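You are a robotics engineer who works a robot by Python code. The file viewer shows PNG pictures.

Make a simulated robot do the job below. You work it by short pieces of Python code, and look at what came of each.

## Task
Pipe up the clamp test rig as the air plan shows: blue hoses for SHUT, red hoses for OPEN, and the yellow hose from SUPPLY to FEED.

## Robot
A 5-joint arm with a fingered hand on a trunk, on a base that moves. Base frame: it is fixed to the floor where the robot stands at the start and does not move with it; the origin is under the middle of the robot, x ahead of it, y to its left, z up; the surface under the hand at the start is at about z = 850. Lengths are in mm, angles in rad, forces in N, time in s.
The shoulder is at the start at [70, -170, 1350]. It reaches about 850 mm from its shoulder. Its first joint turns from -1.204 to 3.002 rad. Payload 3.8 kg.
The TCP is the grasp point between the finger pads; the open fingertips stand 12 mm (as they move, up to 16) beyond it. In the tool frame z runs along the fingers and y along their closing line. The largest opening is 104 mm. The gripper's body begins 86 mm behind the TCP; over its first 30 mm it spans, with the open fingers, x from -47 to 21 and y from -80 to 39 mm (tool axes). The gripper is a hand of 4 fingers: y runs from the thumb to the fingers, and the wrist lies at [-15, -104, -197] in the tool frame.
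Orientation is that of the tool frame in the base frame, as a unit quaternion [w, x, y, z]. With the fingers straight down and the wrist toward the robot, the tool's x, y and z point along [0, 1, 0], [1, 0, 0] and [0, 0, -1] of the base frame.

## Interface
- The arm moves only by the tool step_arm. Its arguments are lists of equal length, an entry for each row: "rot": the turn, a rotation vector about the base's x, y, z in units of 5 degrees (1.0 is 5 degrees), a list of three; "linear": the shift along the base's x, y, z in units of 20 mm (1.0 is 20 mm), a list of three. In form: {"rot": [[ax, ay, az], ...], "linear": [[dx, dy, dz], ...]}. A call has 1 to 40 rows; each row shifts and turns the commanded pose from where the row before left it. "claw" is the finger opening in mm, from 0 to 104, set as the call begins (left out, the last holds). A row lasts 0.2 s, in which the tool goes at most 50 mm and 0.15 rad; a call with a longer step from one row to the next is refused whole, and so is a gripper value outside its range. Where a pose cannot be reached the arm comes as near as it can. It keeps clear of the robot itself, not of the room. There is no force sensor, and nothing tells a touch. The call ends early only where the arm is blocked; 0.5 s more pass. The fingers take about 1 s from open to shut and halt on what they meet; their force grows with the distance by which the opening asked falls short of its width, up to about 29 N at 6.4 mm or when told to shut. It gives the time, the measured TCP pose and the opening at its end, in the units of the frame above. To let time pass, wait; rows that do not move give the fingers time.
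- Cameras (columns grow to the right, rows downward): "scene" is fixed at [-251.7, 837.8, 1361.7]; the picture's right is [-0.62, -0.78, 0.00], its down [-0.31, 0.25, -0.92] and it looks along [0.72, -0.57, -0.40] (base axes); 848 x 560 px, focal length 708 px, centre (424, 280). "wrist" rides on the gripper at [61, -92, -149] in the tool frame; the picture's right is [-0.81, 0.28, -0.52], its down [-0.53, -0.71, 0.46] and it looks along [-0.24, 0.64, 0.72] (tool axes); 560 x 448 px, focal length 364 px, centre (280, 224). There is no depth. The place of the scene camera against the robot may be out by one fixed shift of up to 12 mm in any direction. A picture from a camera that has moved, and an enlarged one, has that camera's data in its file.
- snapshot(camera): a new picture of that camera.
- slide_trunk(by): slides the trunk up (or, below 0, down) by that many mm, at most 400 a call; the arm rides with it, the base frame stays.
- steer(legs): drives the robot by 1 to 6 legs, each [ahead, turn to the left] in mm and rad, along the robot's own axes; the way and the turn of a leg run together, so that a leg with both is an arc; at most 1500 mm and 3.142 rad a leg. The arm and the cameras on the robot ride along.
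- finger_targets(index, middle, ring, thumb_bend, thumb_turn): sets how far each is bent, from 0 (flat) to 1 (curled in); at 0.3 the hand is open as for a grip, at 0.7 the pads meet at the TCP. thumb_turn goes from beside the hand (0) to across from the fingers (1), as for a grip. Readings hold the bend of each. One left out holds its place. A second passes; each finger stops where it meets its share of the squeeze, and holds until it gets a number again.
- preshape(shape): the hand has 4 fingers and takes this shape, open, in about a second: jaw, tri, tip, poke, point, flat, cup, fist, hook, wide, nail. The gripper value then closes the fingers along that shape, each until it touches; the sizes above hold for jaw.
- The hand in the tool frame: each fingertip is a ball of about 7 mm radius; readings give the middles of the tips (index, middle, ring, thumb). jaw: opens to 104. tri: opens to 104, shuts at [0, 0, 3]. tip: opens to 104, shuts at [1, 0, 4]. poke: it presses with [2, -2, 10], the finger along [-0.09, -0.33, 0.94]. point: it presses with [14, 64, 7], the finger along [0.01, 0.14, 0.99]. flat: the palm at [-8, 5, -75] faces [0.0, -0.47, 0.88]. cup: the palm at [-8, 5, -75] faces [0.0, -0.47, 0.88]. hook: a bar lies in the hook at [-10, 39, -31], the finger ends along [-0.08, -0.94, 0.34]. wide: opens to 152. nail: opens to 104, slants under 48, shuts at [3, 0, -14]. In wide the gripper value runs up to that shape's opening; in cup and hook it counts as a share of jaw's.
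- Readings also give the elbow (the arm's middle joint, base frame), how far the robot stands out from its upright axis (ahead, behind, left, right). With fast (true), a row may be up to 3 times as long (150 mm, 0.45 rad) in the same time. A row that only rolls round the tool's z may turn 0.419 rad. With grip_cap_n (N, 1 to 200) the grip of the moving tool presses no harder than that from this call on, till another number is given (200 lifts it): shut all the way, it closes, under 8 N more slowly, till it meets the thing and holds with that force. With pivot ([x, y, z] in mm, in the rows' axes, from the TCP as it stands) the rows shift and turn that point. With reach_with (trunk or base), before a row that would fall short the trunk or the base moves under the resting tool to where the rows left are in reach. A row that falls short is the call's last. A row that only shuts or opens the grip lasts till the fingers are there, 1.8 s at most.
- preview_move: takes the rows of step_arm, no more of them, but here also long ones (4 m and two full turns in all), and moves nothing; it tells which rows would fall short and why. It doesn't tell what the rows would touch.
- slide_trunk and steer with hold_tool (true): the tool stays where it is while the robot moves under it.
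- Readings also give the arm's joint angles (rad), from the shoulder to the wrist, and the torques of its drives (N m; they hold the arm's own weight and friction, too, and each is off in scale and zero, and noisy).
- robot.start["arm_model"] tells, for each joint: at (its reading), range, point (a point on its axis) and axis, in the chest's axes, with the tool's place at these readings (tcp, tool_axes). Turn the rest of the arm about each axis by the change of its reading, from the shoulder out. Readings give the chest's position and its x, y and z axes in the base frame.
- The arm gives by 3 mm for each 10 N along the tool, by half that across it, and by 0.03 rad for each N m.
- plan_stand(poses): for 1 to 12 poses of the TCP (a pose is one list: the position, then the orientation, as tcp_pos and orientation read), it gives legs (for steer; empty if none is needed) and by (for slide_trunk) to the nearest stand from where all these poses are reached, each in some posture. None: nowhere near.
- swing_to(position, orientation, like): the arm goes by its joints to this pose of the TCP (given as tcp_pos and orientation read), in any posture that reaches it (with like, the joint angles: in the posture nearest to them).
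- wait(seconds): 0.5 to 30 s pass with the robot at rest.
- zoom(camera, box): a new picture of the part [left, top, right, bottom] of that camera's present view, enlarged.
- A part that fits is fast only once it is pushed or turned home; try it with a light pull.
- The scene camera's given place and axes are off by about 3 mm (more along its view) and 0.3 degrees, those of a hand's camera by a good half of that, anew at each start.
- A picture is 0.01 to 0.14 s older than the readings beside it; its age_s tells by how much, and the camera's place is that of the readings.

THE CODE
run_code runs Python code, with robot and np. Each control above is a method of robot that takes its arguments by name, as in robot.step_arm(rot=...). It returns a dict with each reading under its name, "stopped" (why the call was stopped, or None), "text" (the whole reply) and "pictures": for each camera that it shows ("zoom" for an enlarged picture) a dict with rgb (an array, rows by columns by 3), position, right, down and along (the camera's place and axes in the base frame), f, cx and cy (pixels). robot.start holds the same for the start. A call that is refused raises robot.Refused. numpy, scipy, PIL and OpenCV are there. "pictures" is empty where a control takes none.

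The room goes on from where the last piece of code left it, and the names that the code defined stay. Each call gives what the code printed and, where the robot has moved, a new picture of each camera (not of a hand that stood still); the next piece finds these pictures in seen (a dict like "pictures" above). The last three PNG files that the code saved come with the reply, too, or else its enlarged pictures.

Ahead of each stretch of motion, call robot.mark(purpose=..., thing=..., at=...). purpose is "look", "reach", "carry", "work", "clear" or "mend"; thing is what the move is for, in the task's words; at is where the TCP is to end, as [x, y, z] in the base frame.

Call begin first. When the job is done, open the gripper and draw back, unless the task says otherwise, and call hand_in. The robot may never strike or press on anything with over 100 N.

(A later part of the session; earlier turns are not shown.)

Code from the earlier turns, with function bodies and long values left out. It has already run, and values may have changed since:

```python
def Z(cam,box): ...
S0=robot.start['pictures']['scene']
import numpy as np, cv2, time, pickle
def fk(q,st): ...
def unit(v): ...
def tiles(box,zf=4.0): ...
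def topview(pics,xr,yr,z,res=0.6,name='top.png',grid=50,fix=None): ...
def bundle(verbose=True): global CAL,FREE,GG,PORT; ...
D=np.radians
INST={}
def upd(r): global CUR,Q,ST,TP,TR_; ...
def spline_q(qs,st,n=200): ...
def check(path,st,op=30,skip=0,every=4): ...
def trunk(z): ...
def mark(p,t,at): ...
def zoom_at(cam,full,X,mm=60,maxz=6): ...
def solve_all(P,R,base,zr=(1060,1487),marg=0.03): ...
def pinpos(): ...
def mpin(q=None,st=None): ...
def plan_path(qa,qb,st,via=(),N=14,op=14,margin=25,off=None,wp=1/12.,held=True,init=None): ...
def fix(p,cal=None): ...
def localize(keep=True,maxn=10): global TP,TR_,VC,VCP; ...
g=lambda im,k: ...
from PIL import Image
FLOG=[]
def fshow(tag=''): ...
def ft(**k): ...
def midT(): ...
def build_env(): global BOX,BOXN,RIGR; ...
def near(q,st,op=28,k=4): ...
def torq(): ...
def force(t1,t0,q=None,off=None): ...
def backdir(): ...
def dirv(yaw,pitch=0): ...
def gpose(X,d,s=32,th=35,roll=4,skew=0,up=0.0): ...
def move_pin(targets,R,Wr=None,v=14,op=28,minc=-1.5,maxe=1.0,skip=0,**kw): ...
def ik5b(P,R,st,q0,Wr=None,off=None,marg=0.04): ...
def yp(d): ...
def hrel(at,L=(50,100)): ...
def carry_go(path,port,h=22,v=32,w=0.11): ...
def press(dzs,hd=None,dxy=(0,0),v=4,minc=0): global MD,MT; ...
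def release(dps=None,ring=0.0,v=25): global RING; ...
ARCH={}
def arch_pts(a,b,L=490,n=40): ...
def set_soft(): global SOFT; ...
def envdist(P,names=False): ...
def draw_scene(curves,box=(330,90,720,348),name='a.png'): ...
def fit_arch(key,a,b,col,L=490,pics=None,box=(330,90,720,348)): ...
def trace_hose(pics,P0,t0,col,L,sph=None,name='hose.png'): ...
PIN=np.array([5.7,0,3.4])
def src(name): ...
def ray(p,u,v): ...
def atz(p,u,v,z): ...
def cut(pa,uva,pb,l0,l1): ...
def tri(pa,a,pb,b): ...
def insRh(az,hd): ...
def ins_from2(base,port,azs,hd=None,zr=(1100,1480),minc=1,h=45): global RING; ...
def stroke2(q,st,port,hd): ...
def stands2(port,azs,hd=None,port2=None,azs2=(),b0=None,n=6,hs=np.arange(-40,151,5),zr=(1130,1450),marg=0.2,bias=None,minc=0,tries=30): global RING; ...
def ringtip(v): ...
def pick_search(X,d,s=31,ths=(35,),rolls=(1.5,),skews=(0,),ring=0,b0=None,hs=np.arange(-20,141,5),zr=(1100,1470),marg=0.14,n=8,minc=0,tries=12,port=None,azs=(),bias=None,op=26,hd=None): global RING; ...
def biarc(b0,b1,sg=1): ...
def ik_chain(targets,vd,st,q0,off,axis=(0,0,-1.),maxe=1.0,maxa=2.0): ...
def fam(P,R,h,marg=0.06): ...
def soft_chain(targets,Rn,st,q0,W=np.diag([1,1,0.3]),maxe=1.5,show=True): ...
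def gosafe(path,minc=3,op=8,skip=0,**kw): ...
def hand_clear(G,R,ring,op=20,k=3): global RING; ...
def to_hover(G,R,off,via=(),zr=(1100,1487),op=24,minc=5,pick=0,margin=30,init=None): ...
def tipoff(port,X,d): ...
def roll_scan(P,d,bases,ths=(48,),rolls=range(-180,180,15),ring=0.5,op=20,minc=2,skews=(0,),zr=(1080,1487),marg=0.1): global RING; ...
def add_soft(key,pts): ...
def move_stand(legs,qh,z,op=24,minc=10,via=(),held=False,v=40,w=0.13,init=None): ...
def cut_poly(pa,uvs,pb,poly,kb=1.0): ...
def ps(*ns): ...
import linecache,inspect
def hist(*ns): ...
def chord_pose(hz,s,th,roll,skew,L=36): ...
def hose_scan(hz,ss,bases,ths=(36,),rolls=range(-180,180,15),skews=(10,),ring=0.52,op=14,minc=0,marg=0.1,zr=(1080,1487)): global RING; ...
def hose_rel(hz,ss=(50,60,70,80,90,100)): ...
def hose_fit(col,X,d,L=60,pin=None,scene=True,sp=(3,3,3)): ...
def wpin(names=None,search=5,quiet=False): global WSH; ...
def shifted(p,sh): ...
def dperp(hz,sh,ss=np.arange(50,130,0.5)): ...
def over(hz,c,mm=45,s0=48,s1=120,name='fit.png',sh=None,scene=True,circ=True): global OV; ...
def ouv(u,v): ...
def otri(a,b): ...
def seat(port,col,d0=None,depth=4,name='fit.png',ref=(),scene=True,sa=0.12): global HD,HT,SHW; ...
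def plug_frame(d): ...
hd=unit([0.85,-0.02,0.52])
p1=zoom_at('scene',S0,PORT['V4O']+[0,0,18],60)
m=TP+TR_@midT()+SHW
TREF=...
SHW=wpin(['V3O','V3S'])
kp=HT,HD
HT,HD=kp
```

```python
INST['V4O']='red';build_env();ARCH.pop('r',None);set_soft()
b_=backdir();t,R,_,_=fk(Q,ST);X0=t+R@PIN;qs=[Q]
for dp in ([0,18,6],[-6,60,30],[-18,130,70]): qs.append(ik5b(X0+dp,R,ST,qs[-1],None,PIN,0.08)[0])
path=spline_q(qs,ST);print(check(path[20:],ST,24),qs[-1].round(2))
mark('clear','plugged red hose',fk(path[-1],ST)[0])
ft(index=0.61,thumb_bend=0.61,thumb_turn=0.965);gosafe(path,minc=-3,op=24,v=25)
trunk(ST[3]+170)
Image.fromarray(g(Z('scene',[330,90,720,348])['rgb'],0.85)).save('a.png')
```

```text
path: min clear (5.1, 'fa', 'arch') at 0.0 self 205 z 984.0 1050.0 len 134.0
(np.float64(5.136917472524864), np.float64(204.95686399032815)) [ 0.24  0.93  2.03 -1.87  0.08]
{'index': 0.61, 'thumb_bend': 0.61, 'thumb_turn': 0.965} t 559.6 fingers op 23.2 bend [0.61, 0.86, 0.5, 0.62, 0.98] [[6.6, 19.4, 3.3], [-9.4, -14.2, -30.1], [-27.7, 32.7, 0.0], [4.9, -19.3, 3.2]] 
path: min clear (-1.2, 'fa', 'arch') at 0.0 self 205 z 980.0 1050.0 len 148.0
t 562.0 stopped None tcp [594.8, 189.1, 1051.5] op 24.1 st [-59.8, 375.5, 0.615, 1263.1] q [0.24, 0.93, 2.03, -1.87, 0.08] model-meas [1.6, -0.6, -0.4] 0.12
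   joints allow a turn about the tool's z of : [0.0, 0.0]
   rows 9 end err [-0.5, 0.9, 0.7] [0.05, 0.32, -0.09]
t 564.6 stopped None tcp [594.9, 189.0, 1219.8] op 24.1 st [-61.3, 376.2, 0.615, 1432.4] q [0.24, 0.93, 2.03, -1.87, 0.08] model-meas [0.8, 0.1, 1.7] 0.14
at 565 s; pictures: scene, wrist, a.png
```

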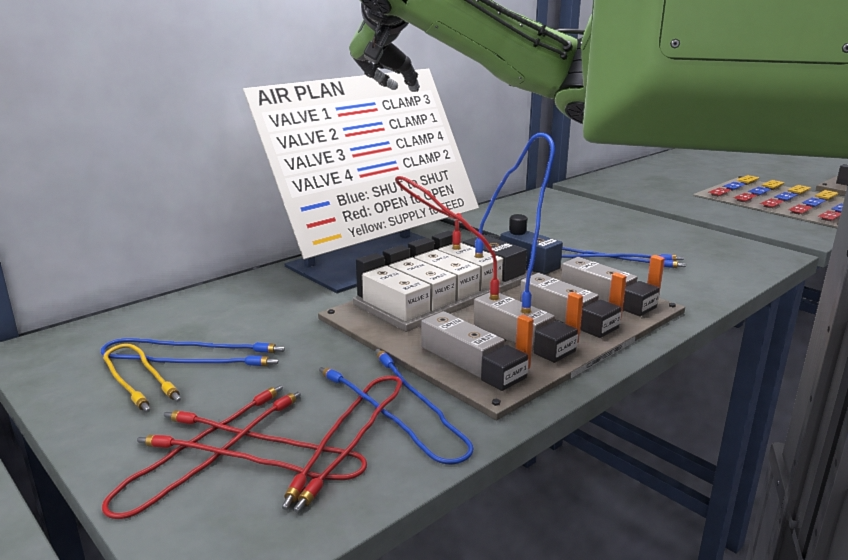

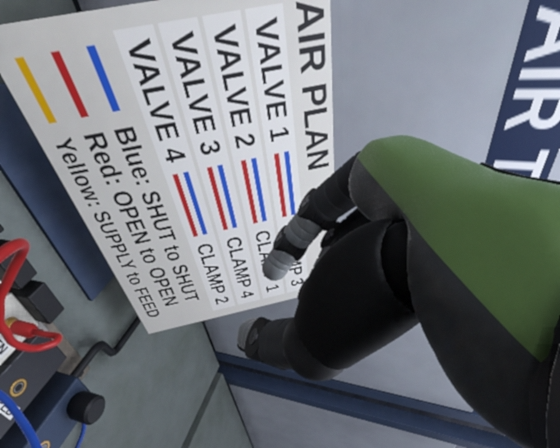

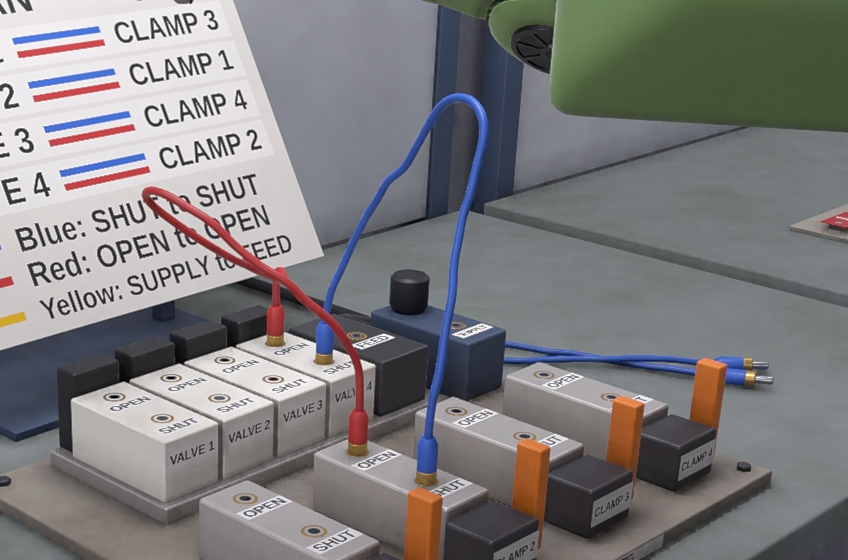

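```python
import re
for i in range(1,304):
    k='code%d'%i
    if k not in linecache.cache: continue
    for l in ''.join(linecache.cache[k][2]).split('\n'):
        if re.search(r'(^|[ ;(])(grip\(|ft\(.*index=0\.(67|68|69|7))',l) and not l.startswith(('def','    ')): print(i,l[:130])
T_=tiles([80,320,500,530],4.0);_=topview(T_,(220,720),(290,760),855,0.5,'top.png',fix=fix)
```

```text
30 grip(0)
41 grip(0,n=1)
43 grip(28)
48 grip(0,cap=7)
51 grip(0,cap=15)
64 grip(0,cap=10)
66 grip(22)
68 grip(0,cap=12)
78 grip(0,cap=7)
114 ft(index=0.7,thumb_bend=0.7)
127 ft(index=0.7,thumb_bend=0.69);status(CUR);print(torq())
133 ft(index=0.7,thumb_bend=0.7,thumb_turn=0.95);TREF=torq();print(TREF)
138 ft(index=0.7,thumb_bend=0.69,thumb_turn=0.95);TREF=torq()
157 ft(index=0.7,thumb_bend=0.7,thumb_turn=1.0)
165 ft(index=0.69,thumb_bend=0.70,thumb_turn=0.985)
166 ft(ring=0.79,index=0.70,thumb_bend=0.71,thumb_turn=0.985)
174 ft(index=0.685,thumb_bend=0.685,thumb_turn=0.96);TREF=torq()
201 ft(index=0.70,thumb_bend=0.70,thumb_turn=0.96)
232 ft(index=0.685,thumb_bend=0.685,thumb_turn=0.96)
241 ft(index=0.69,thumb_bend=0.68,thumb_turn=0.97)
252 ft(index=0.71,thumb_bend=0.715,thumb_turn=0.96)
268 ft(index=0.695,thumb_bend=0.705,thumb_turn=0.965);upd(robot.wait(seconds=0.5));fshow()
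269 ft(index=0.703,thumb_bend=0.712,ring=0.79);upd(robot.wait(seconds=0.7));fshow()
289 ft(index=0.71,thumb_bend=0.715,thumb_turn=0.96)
at 565 s; pictures: top.png
```

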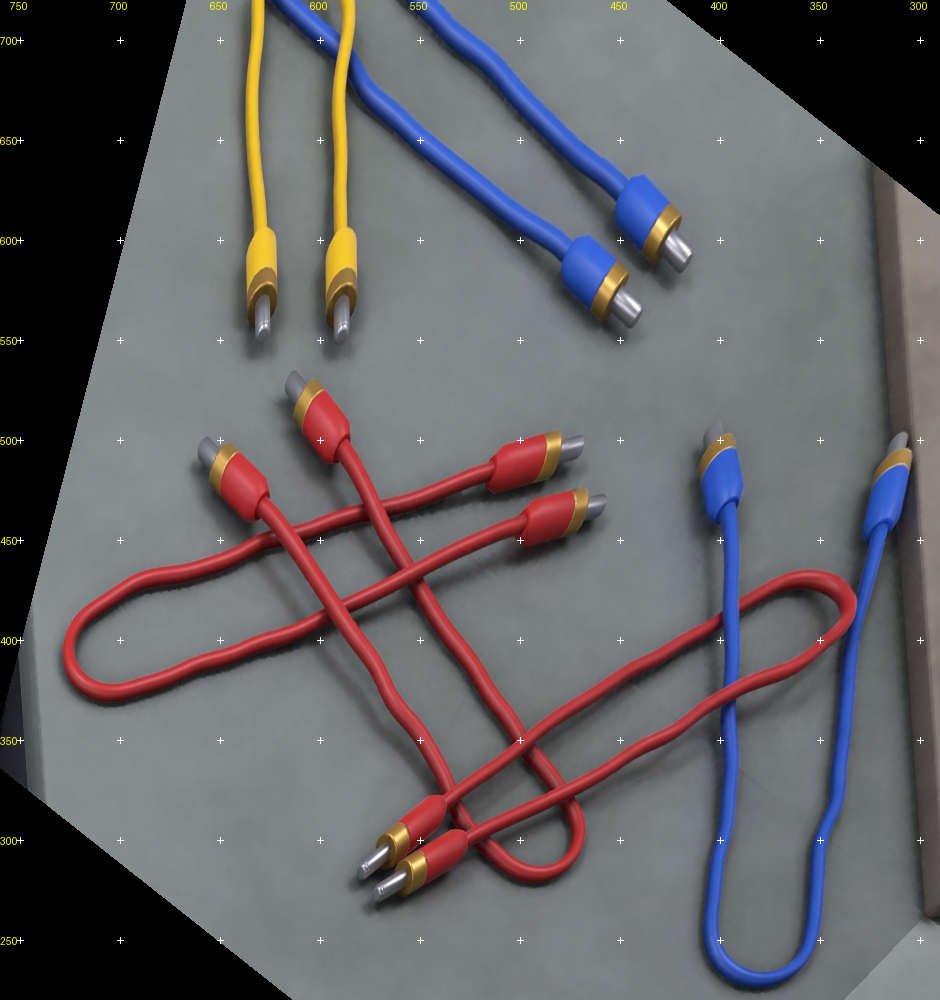

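```python
print(FLOG[0])
pR=Z('scene',[380,160,530,310]);Image.fromarray(g(pR['rgb'],0.8)).save('a.png');print(pR['rgb'].shape)
f=fix(S0);pz=Z('scene',[330,90,720,348]);f=fix(pz);v=ray(f,146,194);v=unit(v[1] if isinstance(v,tuple) else v)
for t in range(960,1140,20):
    P=f['position']+v*t;print(P.round(),np.linalg.norm(P-[613,58,995]).round(),np.linalg.norm(P-[444,136,985]).round())
```

```text
('tip', [0.33, 0.93, 0.95, 0.33, 0.97], array([[ -0.2,  56.2,   2.5],
       [ -8.5,  -3.3, -47.2],
       [-24.9,  -6.2, -55.6],
       [  1.1, -58.3,   2.2]]))
(560, 848, 3)
[ 486.  281. 1112.] 282.0 197.0
[ 502.  270. 1106.] 264.0 190.0
[ 517.  258. 1101.] 246.0 184.0
[ 533.  247. 1096.] 229.0 181.0
[ 549.  236. 1091.] 212.0 179.0
[ 564.  224. 1086.] 195.0 180.0
[ 580.  213. 1080.] 180.0 183.0
[ 595.  201. 1075.] 165.0 188.0
[ 611.  190. 1070.] 152.0 195.0
at 565 s; pictures: a.png
```

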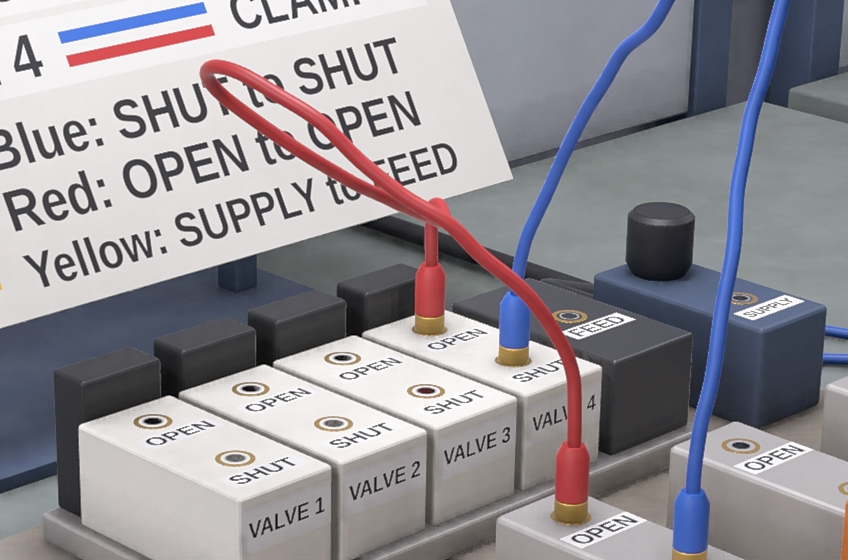

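```python
ap=np.array([560,227,1087.]);add_soft('r',[(444,130,941),(445,136,985),(470,170,1030),(510,205,1065),(535,228,1088),ap+[20,-8,0],(590,170,1055),(595,110,1015),(605,55,995),(613,61,975),(613,61,957)])
keep=ARCH.pop('r');set_soft()
cc=np.array([530,97,985.]);ex=unit([169,-69,0.]);el=np.array([-ex[1],ex[0],0]);rad=np.linalg.norm(ap-cc);print(rad,np.degrees(np.arctan2((ap-cc)@el,(ap-cc)[2])))
arc=lambda a,r=rad:cc+r*(el*np.sin(D(a))+np.array([0,0,1.])*np.cos(D(a)))
for yaw in (158,-22):
  for a in (53,15,-22):
    print(yaw,a,arc(a).round(),end=' ');o=roll_scan(arc(a),dirv(yaw,0),[ST],ths=(0,15),rolls=range(-60,61,10),ring=0.5,op=24,minc=-10)
ARCH['r']=keep;set_soft()
```

```text
167.94046564184583 52.24159101831778
158 53 [ 581.  221. 1086.] [-61.3, 376.2, 0.61] [(0, -10, 0, 1462, 0.11, 135, 'rtip'), (0, 0, 0, 1443, 0.26, 125, 'cam'), (0, 10, 0, 1430, 0.38, 92, 'cam'), (0, 20, 0, 1421, 0.49, 59, 'cam'), (0, 30, 0, 1413, 0.6, 29, 'cam'), (0, 40, 0, 1405, 0.71, 11, 'cam'), (15, -10, 0, 1395, 0.15, 126, 'rtip'), (15, 0, 0, 1370, 0.29, 130, 'rtip'), (15, 10, 0, 1348, 0.42, 103, 'cam'), (15, 20, 0, 1328, 0.54, 70, 'cam'), (15, 30, 0, 1310, 0.67, 38, 'cam'), (15, 40, 0, 1294, 0.75, 10, 'cam')]
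158 15 [ 546.  137. 1147.] [-61.3, 376.2, 0.61] [(0, 50, 0, 1484, 0.58, 39, 'tbase'), (0, 60, 0, 1466, 0.4, 26, 'tbase'), (15, 10, 0, 1466, 0.31, 80, 'tip_'), (15, 20, 0, 1444, 0.44, 75, 'tip_'), (15, 30, 0, 1421, 0.57, 69, 'tmcp'), (15, 40, 0, 1399, 0.49, 61, 'tmcp'), (15, 50, 0, 1379, 0.37, 52, 'thenar'), (15, 60, 0, 1362, 0.25, 43, 'tbase')]
158 -22 [ 506.   39. 1141.] [-61.3, 376.2, 0.61] [(0, 40, 0, 1474, 0.37, 28, 'tip_'), (0, 50, 0, 1440, 0.18, 27, 'tip_'), (15, 10, 0, 1466, 0.24, 37, 'tip_'), (15, 20, 0, 1432, 0.38, 35, 'tip_'), (15, 30, 0, 1394, 0.24, 34, 'tip_')]
-22 53 [ 581.  221. 1086.] [-61.3, 376.2, 0.61] []
-22 15 [ 546.  137. 1147.] [-61.3, 376.2, 0.61] []
-22 -22 [ 506.   39. 1141.] [-61.3, 376.2, 0.61] []
at 565 s; pictures: none, as the robot has not moved
```

```python
G,R=gpose(ap+[8,0,0],dirv(158,0),0,5,12,0)
qg,e,er=ik5b(G,R,ST,np.array([0.22,0.5,1.99,-1.95,1.58]),None,PIN);print(qg.round(2),e,er)
qh,e,er=ik5b(G+[0,0,65],R,ST,qg,None,PIN);print(qh.round(2),e,er)
path=plan_path(Q,qh,ST,op=30,held=False,margin=35)
mark('reach','sagging red hose, to stand it up clear of the valves',G)
gosafe(path,minc=10,op=30,v=35,w=0.14)
PP=over(None,ap,mm=70)
```

```text
[-0.72  1.63  2.08 -0.91  1.1 ] 0.04968776575370134 [30.35 30.95 29.62]
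[-0.57  1.57  2.24 -1.26  0.98] 0.04599924729775649 [34.29 39.58 37.89]
path: min clear (51.3, 'ttip', 'arch') at 1.0 self 205 z 1158.0 1222.0 len 78.0
t 567.3 stopped None tcp [569.4, 224.5, 1158.8] op 24.1 st [-60.3, 374.8, 0.615, 1432.8] q [-0.52, 1.5, 2.24, -1.26, 0.88] model-meas [-1.3, 0.1, -0.9] 0.1
   joints allow a turn about the tool's z of : [0.0, 0.0]
   rows 11 end err [2.1, -0.7, 2.1] [-0.22, 0.07, 0.09]
at 567 s; pictures: scene, wrist, fit.png
```

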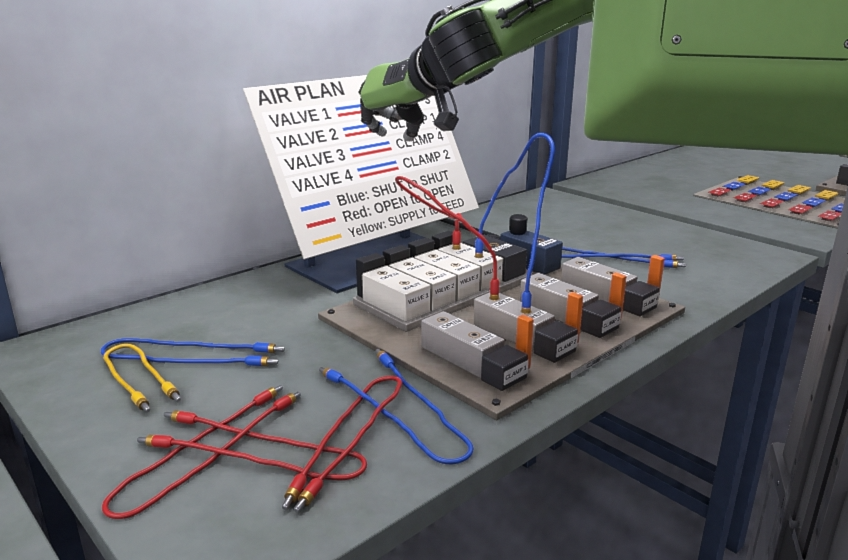

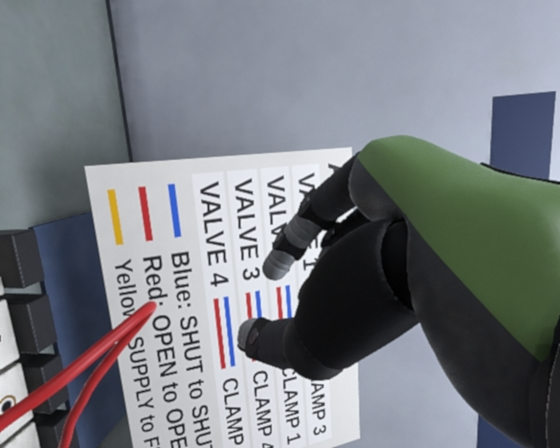

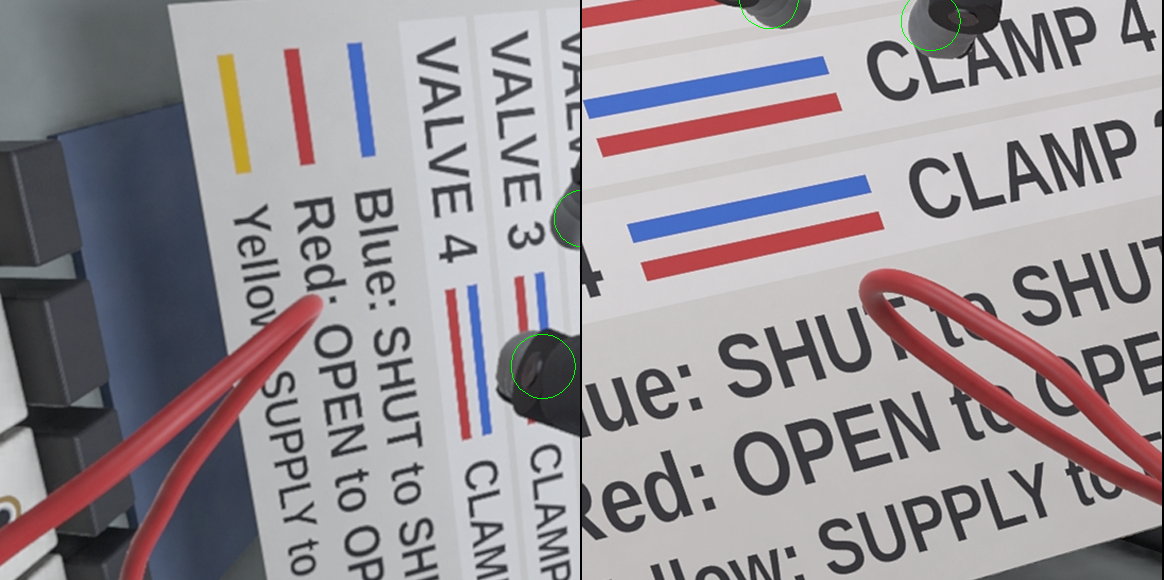

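```python
ap=otri((313,305),(876,283));print(yp(TR_[:,2]),yp(TR_[:,1]),yp(TR_[:,0]))
Ca=cut_poly(ouv(0,0)[0],[ouv(*a)[1] for a in ((280,330),(240,360),(200,392),(150,428),(80,480),(10,535))],ouv(900,0)[0],[ouv(*a)[1] for a in ((890,278),(930,292),(980,320),(1040,357),(1090,405),(1160,462))])
Cb=cut_poly(ouv(0,0)[0],[ouv(*a)[1] for a in ((280,348),(245,392),(200,450),(160,510),(135,565))],ouv(900,0)[0],[ouv(*a)[1] for a in ((872,300),(900,330),(950,368),(1020,415),(1090,458),(1160,492))])
for th,ro in ((0,10),(15,20),(30,20),(45,0),(45,30)):
    G,R=gpose(ap,dirv(158,0),0,th,ro,0);print(th,ro,[(q.round(2).tolist(),round(z)) for q,z in solve_all(G-R@PIN,R,ST,(1200,1487),0.08)])
```

```text
tri [ 569.9  219.  1085.7] gap 1.1
(-45, -42) (37, 8) (118, -47)
(np.float64(219.3179964611398), np.float64(256.62232471018837)) [ 552.7  219.9 1088.3]
(np.float64(189.4400951055294), np.float64(279.03075072689614)) [ 540.6  217.9 1086.3]
(np.float64(159.56219374991895), np.float64(302.9330718113845)) [ 531.4  214.9 1083.1]
(np.float64(122.21481705540594), np.float64(329.82318303143387)) [ 521.   212.3 1079.5]
(np.float64(69.92848968308769), np.float64(368.66445479372743)) [ 510.9  206.9 1072.2]
(np.float64(17.642162310769464), np.float64(409.74656915769174)) [ 503.3  200.2 1063.4]
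(np.float64(219.3179964611398), np.float64(270.06738032021303)) [ 580.3  202.8 1067.9]
(np.float64(193.1748327749807), np.float64(302.9330718113845)) [ 577.2  190.9 1057.6]
(np.float64(159.56219374991895), np.float64(346.2560287770196)) [ 571.6  176.2 1045.7]
(np.float64(129.68429239430856), np.float64(391.0728808104352)) [ 567.8  159.7 1033.6]
(np.float64(111.01060404705203), np.float64(432.1549951743996)) [ 568.2  141.6 1022.4]
0 10 [([-0.78, 1.69, 1.4, 0.58, 1.29], 1444)]
15 20 [([-0.64, 1.68, 1.19, 1.06, 1.5], 1352)]
30 20 []
45 0 []
45 30 []
at 567 s; pictures: none, as the robot has not moved
```

```python
code='''
def ikx(P,R,st,q0,W=None,maxe=1.0,maxa=12):
    q,e,er=ik5b(np.array(P,float),R,st,np.array(q0,float),W,PIN,0.06)
    if e>maxe or np.linalg.norm(er)>maxa: raise RuntimeError(f'ikx {np.round(P)} e {e:.1f} turn {er.round(1)}: not moved')
    return q
'''
open('lib65.py','w').write(code);exec(code)
add_soft('r',[(444,130,941),(445,136,985),(470,170,1030)]+list(Ca[::-1])+[ap]+list(Cb)+[(580,100,1005),(605,55,995),(613,61,975),(613,61,957)])
cp=np.array([553,219.5,1073.]);G,R=gpose(cp,dirv(168,0),0,3,10,0)
qg=ikx(G,R,ST,[-0.78,1.69,1.4,0.58,1.29]);q1=ikx(G+[0,3,35],R,ST,qg,maxa=20);qh=ikx(G+[0,6,62],R,ST,q1,maxa=25);print(qg.round(2),qh.round(2),near(qg,ST,30,4))
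pa_=plan_path(Q,qh,ST,op=30,held=False,margin=35);path=spline_q(list(pa_[::25])+[qh,q1,qg],ST)
print(check(pa_,ST,30),check(path,ST,30))
keep=ARCH.pop('r');set_soft();qs=[qg]
for a,th in ((45,3),(30,8),(15,12),(0,15),(-15,15),(-28,15)):
    P=arc(a,160)+ex*0*a+(cp-arc(53,160))*np.clip((a+20)/73,0,1);R2=gpose(P,dirv(160,0),0,th,12+th*0.6,0)[1];q=ikx(P,R2,ST,qs[-1],maxa=25);qs.append(q);print(a,P.round(),q.round(2),yp(fk(q,ST)[1][:,2]),near(q,ST,2,2))
ARCH['r']=keep;set_soft();QARC=qs
```

```text
[-0.83  1.73  1.39  0.68  1.21] [-0.77  1.8   1.26  1.01  1.32] [('mdip', 'arch', 4.0), ('itip', 'arch', 14.1), ('ttip', 'arch', 15.5), ('idip', 'arch', 15.8)]
path: min clear (32.2, 'ttip', 'arch') at 0.38 self 234 z 1108.0 1159.0 len 190.0
path: min clear (4.0, 'mdip', 'arch') at 1.0 self 235 z 1076.0 1159.0 len 250.0
(np.float64(32.177578620885015), np.float64(233.87427378895433)) (np.float64(4.009320945303102), np.float64(234.94639930913627))
45 [ 550.  205. 1091.] [-0.76  1.65  1.29  0.86  1.28] (95, -74) [('cam', 'arch', 62.9), ('cam2', 'arch', 78.6)]
30 [ 543.  174. 1118.] [-0.74  1.62  1.12  1.13  1.32] (106, -68) [('cam', 'arch', 74.5), ('flange', 'arch', 86.8)]
15 [ 534.  137. 1136.] [-0.73  1.59  0.97  1.33  1.33] (110, -64) [('tmcp', 'arch', 69.0), ('tip_', 'arch', 72.7)]
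0 [ 523.   98. 1143.] [-0.74  1.55  0.84  1.47  1.32] (109, -63) [('tip_', 'arch', 43.5), ('tmcp', 'arch', 51.4)]
-15 [ 513.   59. 1139.] [-0.77  1.52  0.72  1.55  1.27] (106, -65) [('ttip', 'arch', 21.5), ('tip_', 'arch', 26.4)]
-28 [ 502.   27. 1126.] [-0.8   1.49  0.65  1.57  1.21] (102, -67) [('itip', 'arch', 13.5), ('ttip', 'arch', 16.6)]
at 567 s; pictures: none, as the robot has not moved
```

```python
ft(index=0.585,thumb_bend=0.585)
gosafe(path,minc=2,op=30,v=30,w=0.14)
PP=over(None,cp+[0,0,8],mm=45)
```

```text
{'index': 0.585, 'thumb_bend': 0.585} t 568.2 fingers op 31.5 bend [0.58, 0.86, 0.5, 0.58, 0.99] [[6.0, 22.8, 3.3], [-9.4, -14.2, -30.1], [-27.7, 32.7, 0.0], [3.7, -24.1, 2.7]] 
path: min clear (4.3, 'mdip', 'arch') at 1.0 self 235 z 1077.0 1159.0 len 250.0
t 573.8 stopped None tcp [556.7, 216.2, 1076.0] op 31.5 st [-61.1, 375.0, 0.615, 1435.1] q [-0.83, 1.73, 1.39, 0.67, 1.2] model-meas [0.1, -0.2, 0.0] 0.18
   joints allow a turn about the tool's z of : [0.0, 0.0]
   rows 25 end err [-3.1, -1.3, -1.2] [0.07, -0.15, -0.29]
at 574 s; pictures: scene, wrist, fit.png
```

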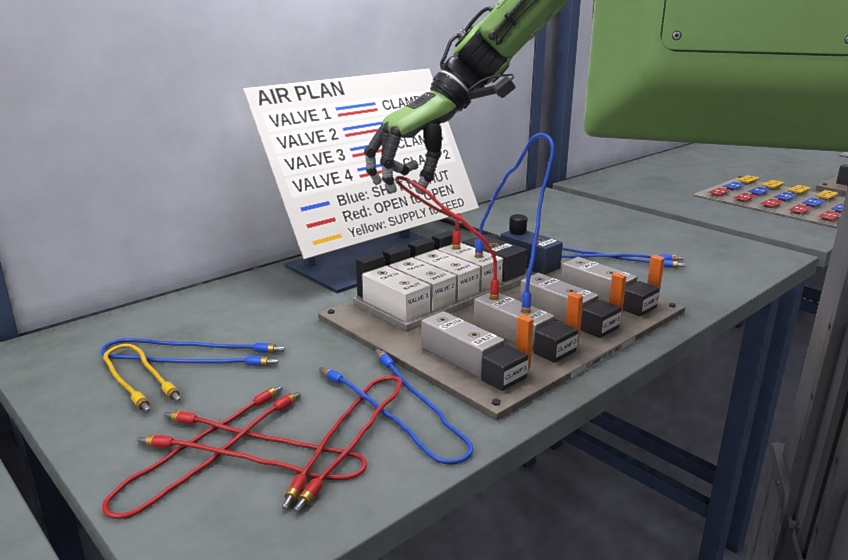

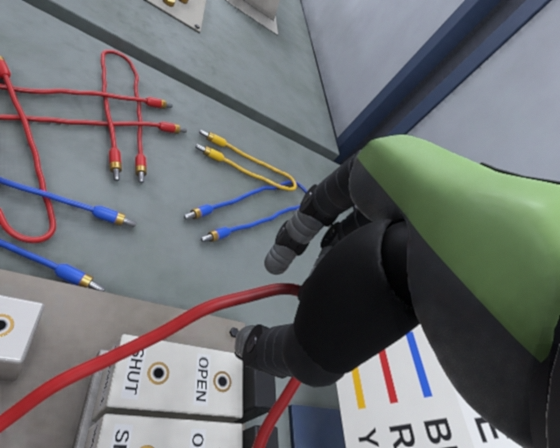

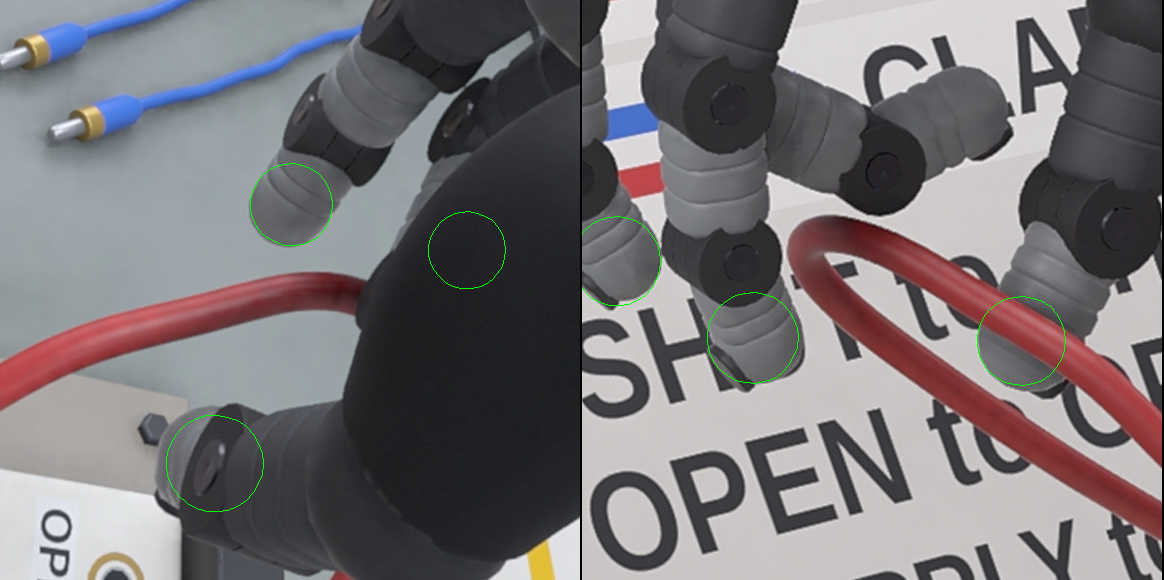

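```python
ft(index=0.70,thumb_bend=0.705)
mark('work','sagging red hose, standing it up clear of the valves',fk(QARC[-1],ST)[0])
ARCH.pop('r');set_soft()
path=spline_q([Q]+QARC[1:],ST);gosafe(path,minc=5,op=2,v=22,w=0.1)
Image.fromarray(g(Z('scene',[330,40,720,298])['rgb'],0.85)).save('a.png')
```

```text
{'index': 0.7, 'thumb_bend': 0.705} t 574.9 fingers op 1.6 bend [0.7, 0.86, 0.5, 0.69, 0.99] [[5.3, 7.7, 3.9], [-9.4, -14.2, -30.1], [-27.7, 32.7, 0.0], [6.1, -9.9, 3.6]] 
path: min clear (13.9, 'itip', 'arch') at 1.0 self 255 z 1077.0 1147.0 len 225.0
t 577.9 stopped None tcp [507.0, 25.4, 1130.7] op 3.2 st [-60.9, 375.3, 0.615, 1432.3] q [-0.79, 1.49, 0.64, 1.58, 1.21] model-meas [0.1, 0.8, 1.1] 0.19
   joints allow a turn about the tool's z of : [0.0, 0.0]
   rows 13 end err [1.1, 0.8, 0.6] [0.19, 0.11, 0.49]
at 578 s; pictures: scene, wrist, a.png
```

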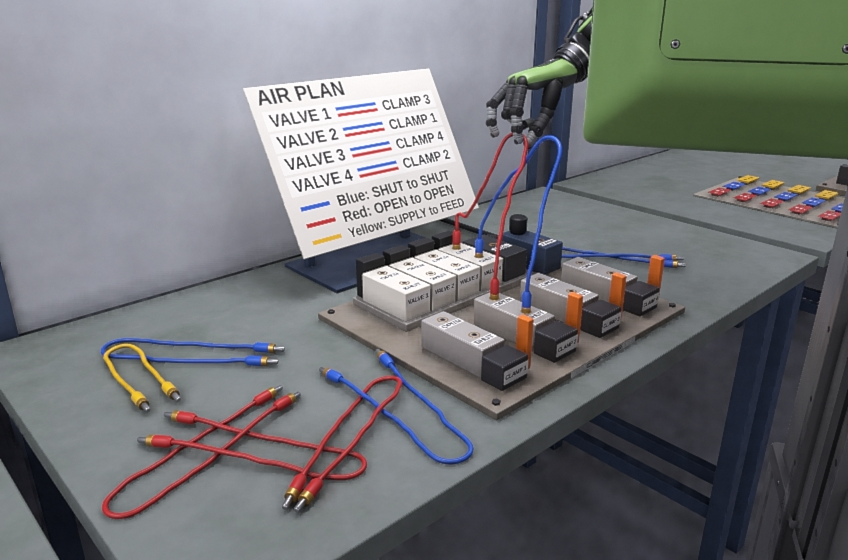

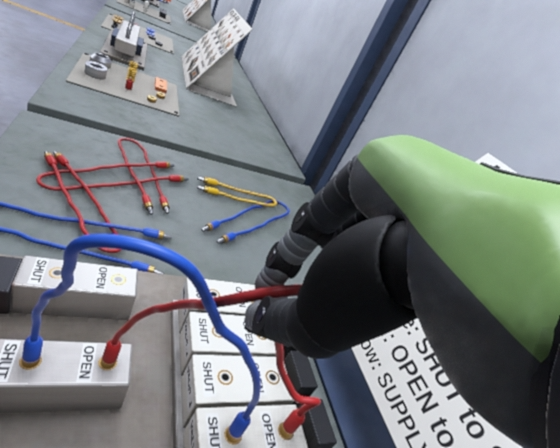

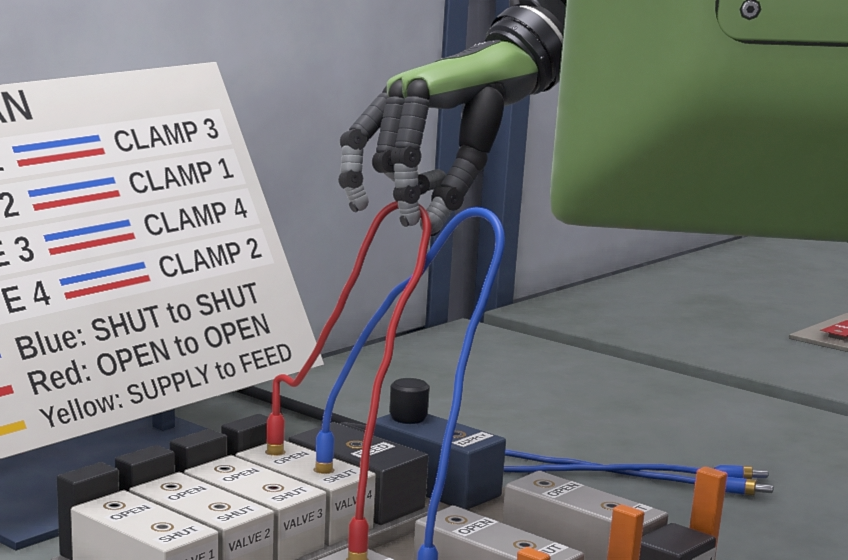

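```python
R=fk(Q,ST)[1];X0=pinpos()
mark('clear','red hose',X0+[0,0,75])
ft(index=0.6,thumb_bend=0.62)
trunk(1484)
q=ikx(pinpos()+[-5,15,35],R,ST,Q,maxa=20);gosafe(spline_q([Q,q],ST),minc=3,op=24,v=25)
pz=Z('scene',[330,40,720,298]);Image.fromarray(g(pz['rgb'],0.85)).save('a.png')
```

```text
{'index': 0.6, 'thumb_bend': 0.62} t 578.8 fingers op 24.8 bend [0.59, 0.86, 0.5, 0.63, 0.99] [[5.3, 20.6, 4.2], [-9.4, -14.2, -30.1], [-27.7, 32.7, 0.0], [3.7, -18.9, 4.5]] 
t 580.0 stopped None tcp [504.9, 25.8, 1181.4] op 24.1 st [-60.4, 374.9, 0.615, 1486.7] q [-0.8, 1.49, 0.65, 1.57, 1.21] model-meas [1.7, -0.1, 1.1] 0.16
path: min clear (42.8, 'ttip', 'arch') at 0.0 self 257 z 1183.0 1216.0 len 37.0
t 582.0 stopped None tcp [500.5, 41.5, 1213.8] op 24.1 st [-60.6, 375.2, 0.615, 1486.7] q [-0.77, 1.52, 0.64, 1.7, 1.28] model-meas [-0.1, -0.1, 2.0] 0.1
   joints allow a turn about the tool's z of : [0.0, 0.0]
   rows 4 end err [2.0, 0.3, -0.9] [-0.15, 0.2, -0.12]
at 582 s; pictures: scene, wrist, a.png
```

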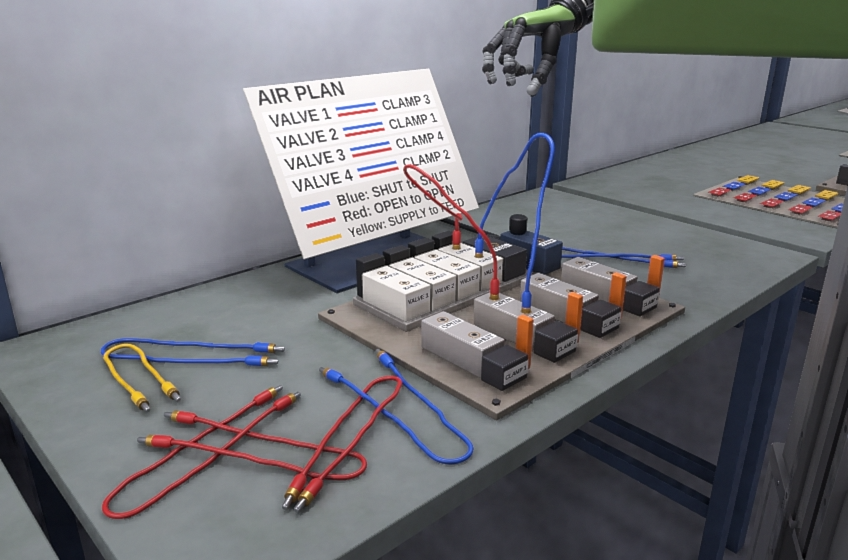

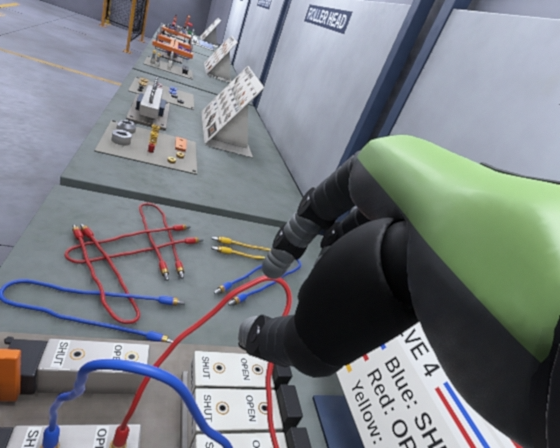

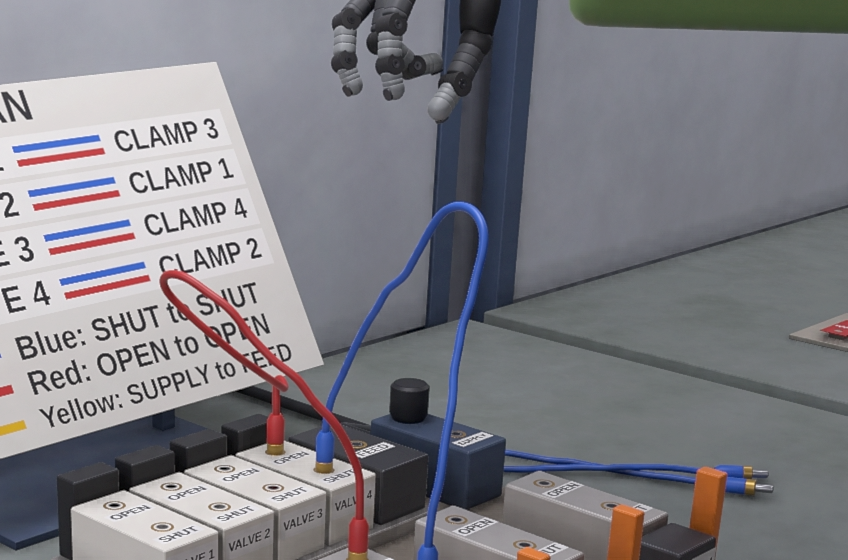

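```python
pw=Z('wrist',[170,230,370,390]);Image.fromarray(g(pw['rgb'],0.85)).save('b.png')
fw=fix(pw);k=560/200.
poly=[((u-170)*k,(v-230)*k) for u,v in ((200,322),(225,300),(250,286),(270,281),(283,284),(289,296),(286,315))]
C=cut_poly(fix(pz),[(240,318),(215,295),(195,281),(178,273),(166,277),(166,290),(180,308)],fw,poly)
print(tri(fw,((277-170)*k,(282-230)*k),fix(pz),(170,274)))
```

```text
(240, 318) [ 511.8  184.2 1079.5]
(240, 318) [ 511.9  184.2 1079.4]
(215, 295) [ 530.   191.3 1092.7]
(195, 281) [ 546.1  195.8 1099.8]
(195, 281) [ 573.4  174.3 1091. ]
(178, 273) [ 563.   197.4 1102.3]
(178, 273) [ 572.3  190.2 1099.4]
(166, 290) [ 560.3  209.9 1092.9]
(166, 290) [ 580.4  194.7 1086.4]
(180, 308) [ 544.1  210.3 1083.8]
(array([ 563.18,  201.78, 1099.75]), array([ 564.79,  202.93, 1102.09]))
at 582 s; pictures: b.png
```

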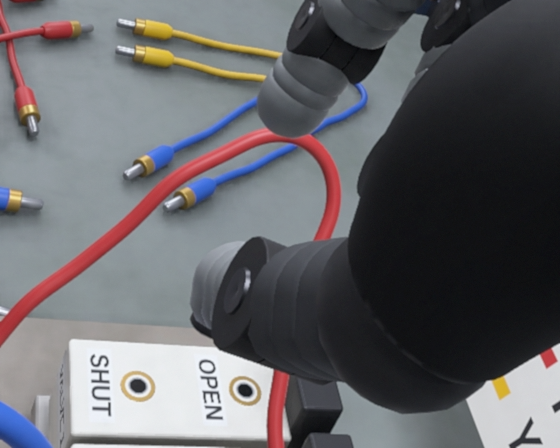

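```python
cp=np.array([553,196,1087.]);G,R=gpose(cp,dirv(168,0),0,3,12,0);st=np.r_[ST[:3],1440]
qg=ikx(G,R,st,[-0.8,1.7,1.3,0.8,1.25],maxa=15);qs=[qg];keep=ARCH.pop('a');set_soft()
for a,th in ((30,6),(15,10),(0,13),(-15,15),(-30,15),(-45,12),(-58,8),(-70,5)):
    P=arc(a,160)+(cp-arc(44,160))*np.clip((a+20)/64,0,1);R2=gpose(P,dirv(160,0),0,th,12+th*0.6,0)[1];q=ikx(P,R2,st,qs[-1],maxa=25);qs.append(q);print(a,P.round(),q.round(2),yp(fk(q,st)[1][:,2]),near(q,st,2,2))
ARCH['a']=keep;set_soft();QARC=qs
q1=ikx(G+[0,0,40],R,st,qg,maxa=25);print(q1.round(2),mpin(q1,ST).round())
add_soft('r',[(444,130,941),(445,136,985),(470,165,1040),(512,184,1079),(530,191,1093),(546,196,1100),(566,198,1101),(578,185,1085),(572,130,1035),(580,95,1008),(605,55,995),(613,61,975),(613,61,957)])
path=plan_path(Q,q1,ST,op=30,held=False,margin=35);check(path,ST,30)
```

```text
30 [ 545.  168. 1113.] [-0.76  1.62  1.13  1.08  1.28] (103, -70) [('ttip', 'plugV4S', 171.5), ('rtip', 'sol2', 173.7)]
15 [ 535.  133. 1132.] [-0.75  1.59  0.98  1.29  1.3 ] (107, -66) [('ttip', 'plugV4S', 173.7), ('tip_', 'plugV4S', 180.1)]
0 [ 524.   96. 1141.] [-0.76  1.55  0.85  1.44  1.29] (108, -65) [('ttip', 'plugV4S', 174.3), ('rtip', 'plugV4S', 178.7)]
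-15 [ 513.   58. 1139.] [-0.77  1.51  0.73  1.52  1.26] (105, -65) [('rtip', 'plugV4S', 171.3), ('ttip', 'plugV4S', 172.8)]
-30 [ 500.   23. 1124.] [-0.8   1.47  0.65  1.54  1.19] (100, -68) [('rtip', 'plugV4S', 157.7), ('ttip', 'plugV4S', 165.5)]
-45 [ 487.   -8. 1098.] [-0.85  1.43  0.62  1.5   1.1 ] (92, -72) [('rtip', 'plugV4S', 141.2), ('itip', 'plugV4S', 153.5)]
-58 [ 479.  -29. 1070.] [-0.88  1.39  0.63  1.41  1.01] (79, -76) [('rtip', 'plugV4S', 127.0), ('rdip', 'plugV4S', 138.0)]
-70 [ 473.  -42. 1040.] [-0.9   1.35  0.67  1.29  0.93] (59, -79) [('rtip', 'FEEDb', 113.6), ('itip', 'FEEDb', 119.6)]
[-0.79  1.73  1.19  1.04  1.25] [ 553.  196. 1174.]
path: min clear (54.9, 'ttip', 'arch') at 0.12 self 254 z 1176.0 1216.0 len 168.0
at 582 s; pictures: none, as the robot has not moved
```

```python
mark('mend','sagging red hose, to stand it up clear of the valves',G)
gosafe(path,minc=10,op=30,v=35,w=0.14);trunk(1440)
move_pin([G],R,v=20,op=26,minc=0)
PP=over(None,cp+[0,0,8],mm=45)
```

```text
path: min clear (54.9, 'ttip', 'arch') at 0.12 self 254 z 1176.0 1216.0 len 168.0
t 584.6 stopped None tcp [557.4, 195.0, 1175.3] op 24.1 st [-60.5, 375.2, 0.615, 1486.2] q [-0.78, 1.73, 1.19, 1.04, 1.25] model-meas [2.0, 0.2, 1.7] 0.05
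   joints allow a turn about the tool's z of : [0.0, 0.0]
   rows 10 end err [-1.6, 0.7, 1.0] [0.21, -0.1, 0.08]
t 585.8 stopped None tcp [558.2, 195.4, 1130.9] op 24.1 st [-61.3, 375.0, 0.615, 1438.4] q [-0.78, 1.73, 1.19, 1.04, 1.25] model-meas [-0.0, -0.2, -1.5] 0.1
end err 0.0 [1.2 1.5 1.3] [('mdip', 'arch', 4.5), ('itip', 'arch', 11.5), ('idip', 'arch', 12.0)]
path: min clear (4.5, 'mdip', 'arch') at 1.0 self 255 z 1089.0 1129.0 len 41.0
t 587.5 stopped None tcp [558.5, 193.5, 1089.3] op 24.1 st [-61.3, 374.8, 0.615, 1438.4] q [-0.82, 1.7, 1.28, 0.83, 1.18] model-meas [0.3, 0.1, 0.1] 0.08
   joints allow a turn about the tool's z of : [0.0, 0.0]
   rows 6 end err [0.0, -0.6, -0.9] [-0.09, 0.09, 0.09]
at 588 s; pictures: scene, wrist, fit.png
```

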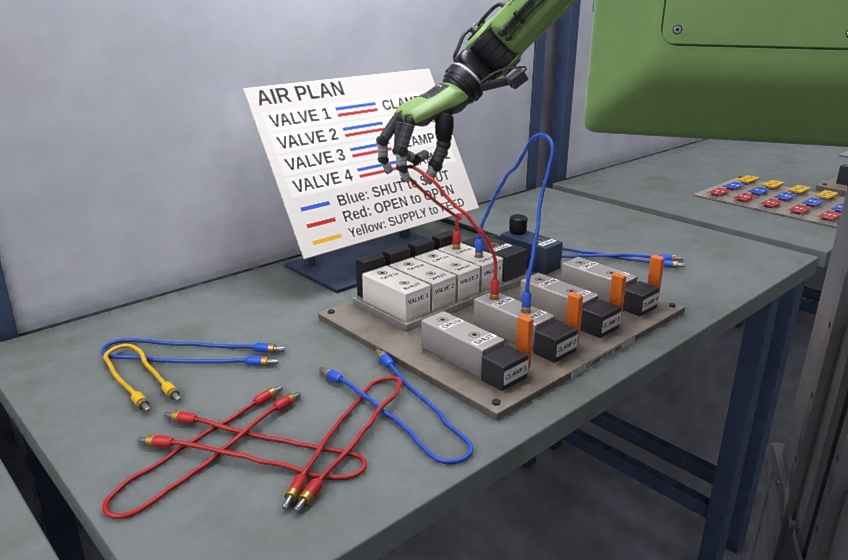

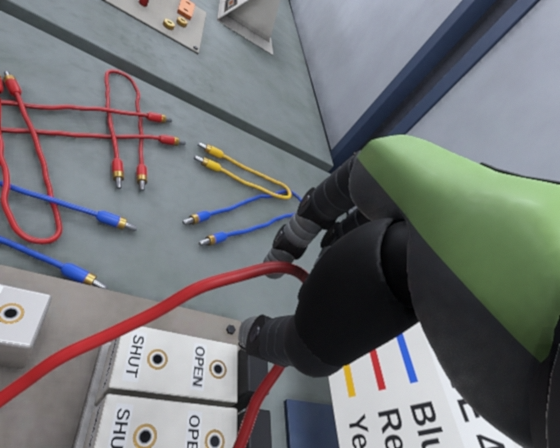

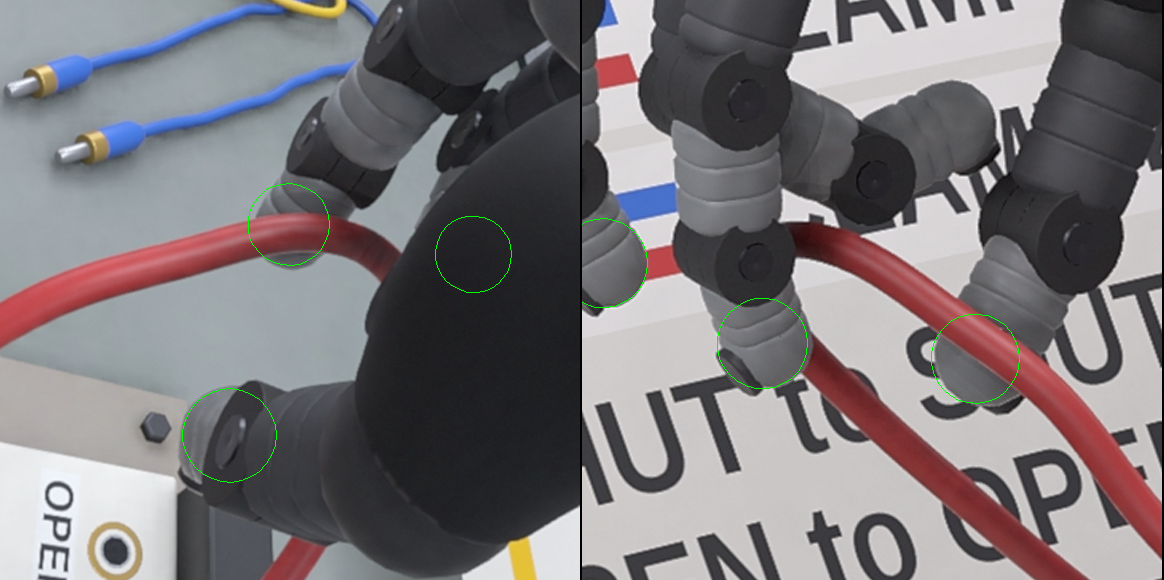

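```python
ft(index=0.70,thumb_bend=0.705)
mark('work','sagging red hose, standing it up clear of the valves',fk(QARC[-1],ST)[0])
ARCH.pop('r');keepA=ARCH.pop('a');set_soft()
path=spline_q([Q]+QARC[1:],ST);gosafe(path,minc=5,op=2,v=22,w=0.1);ARCH['a']=keepA;set_soft()
Image.fromarray(g(Z('scene',[380,90,720,315])['rgb'],0.85)).save('a.png')
```

```text
{'index': 0.7, 'thumb_bend': 0.705} t 588.8 fingers op 1.8 bend [0.69, 0.86, 0.5, 0.7, 0.99] [[6.2, 7.1, 4.4], [-9.4, -14.2, -30.1], [-27.7, 32.7, 0.0], [4.3, -8.9, 4.7]] 
path: min clear (112.1, 'rtip', 'FEEDb') at 1.0 self 251 z 1042.0 1142.0 len 311.0
t 592.6 stopped None tcp [477.1, -45.5, 1040.2] op 2.5 st [-62.0, 374.9, 0.614, 1441.5] q [-0.89, 1.34, 0.67, 1.28, 0.92] model-meas [-0.6, -0.5, 1.5] 0.19
   joints allow a turn about the tool's z of : [0.0, 0.0]
   rows 17 end err [0.3, -0.2, -1.5] [-0.15, -0.18, -0.3]
at 593 s; pictures: scene, wrist, a.png
```

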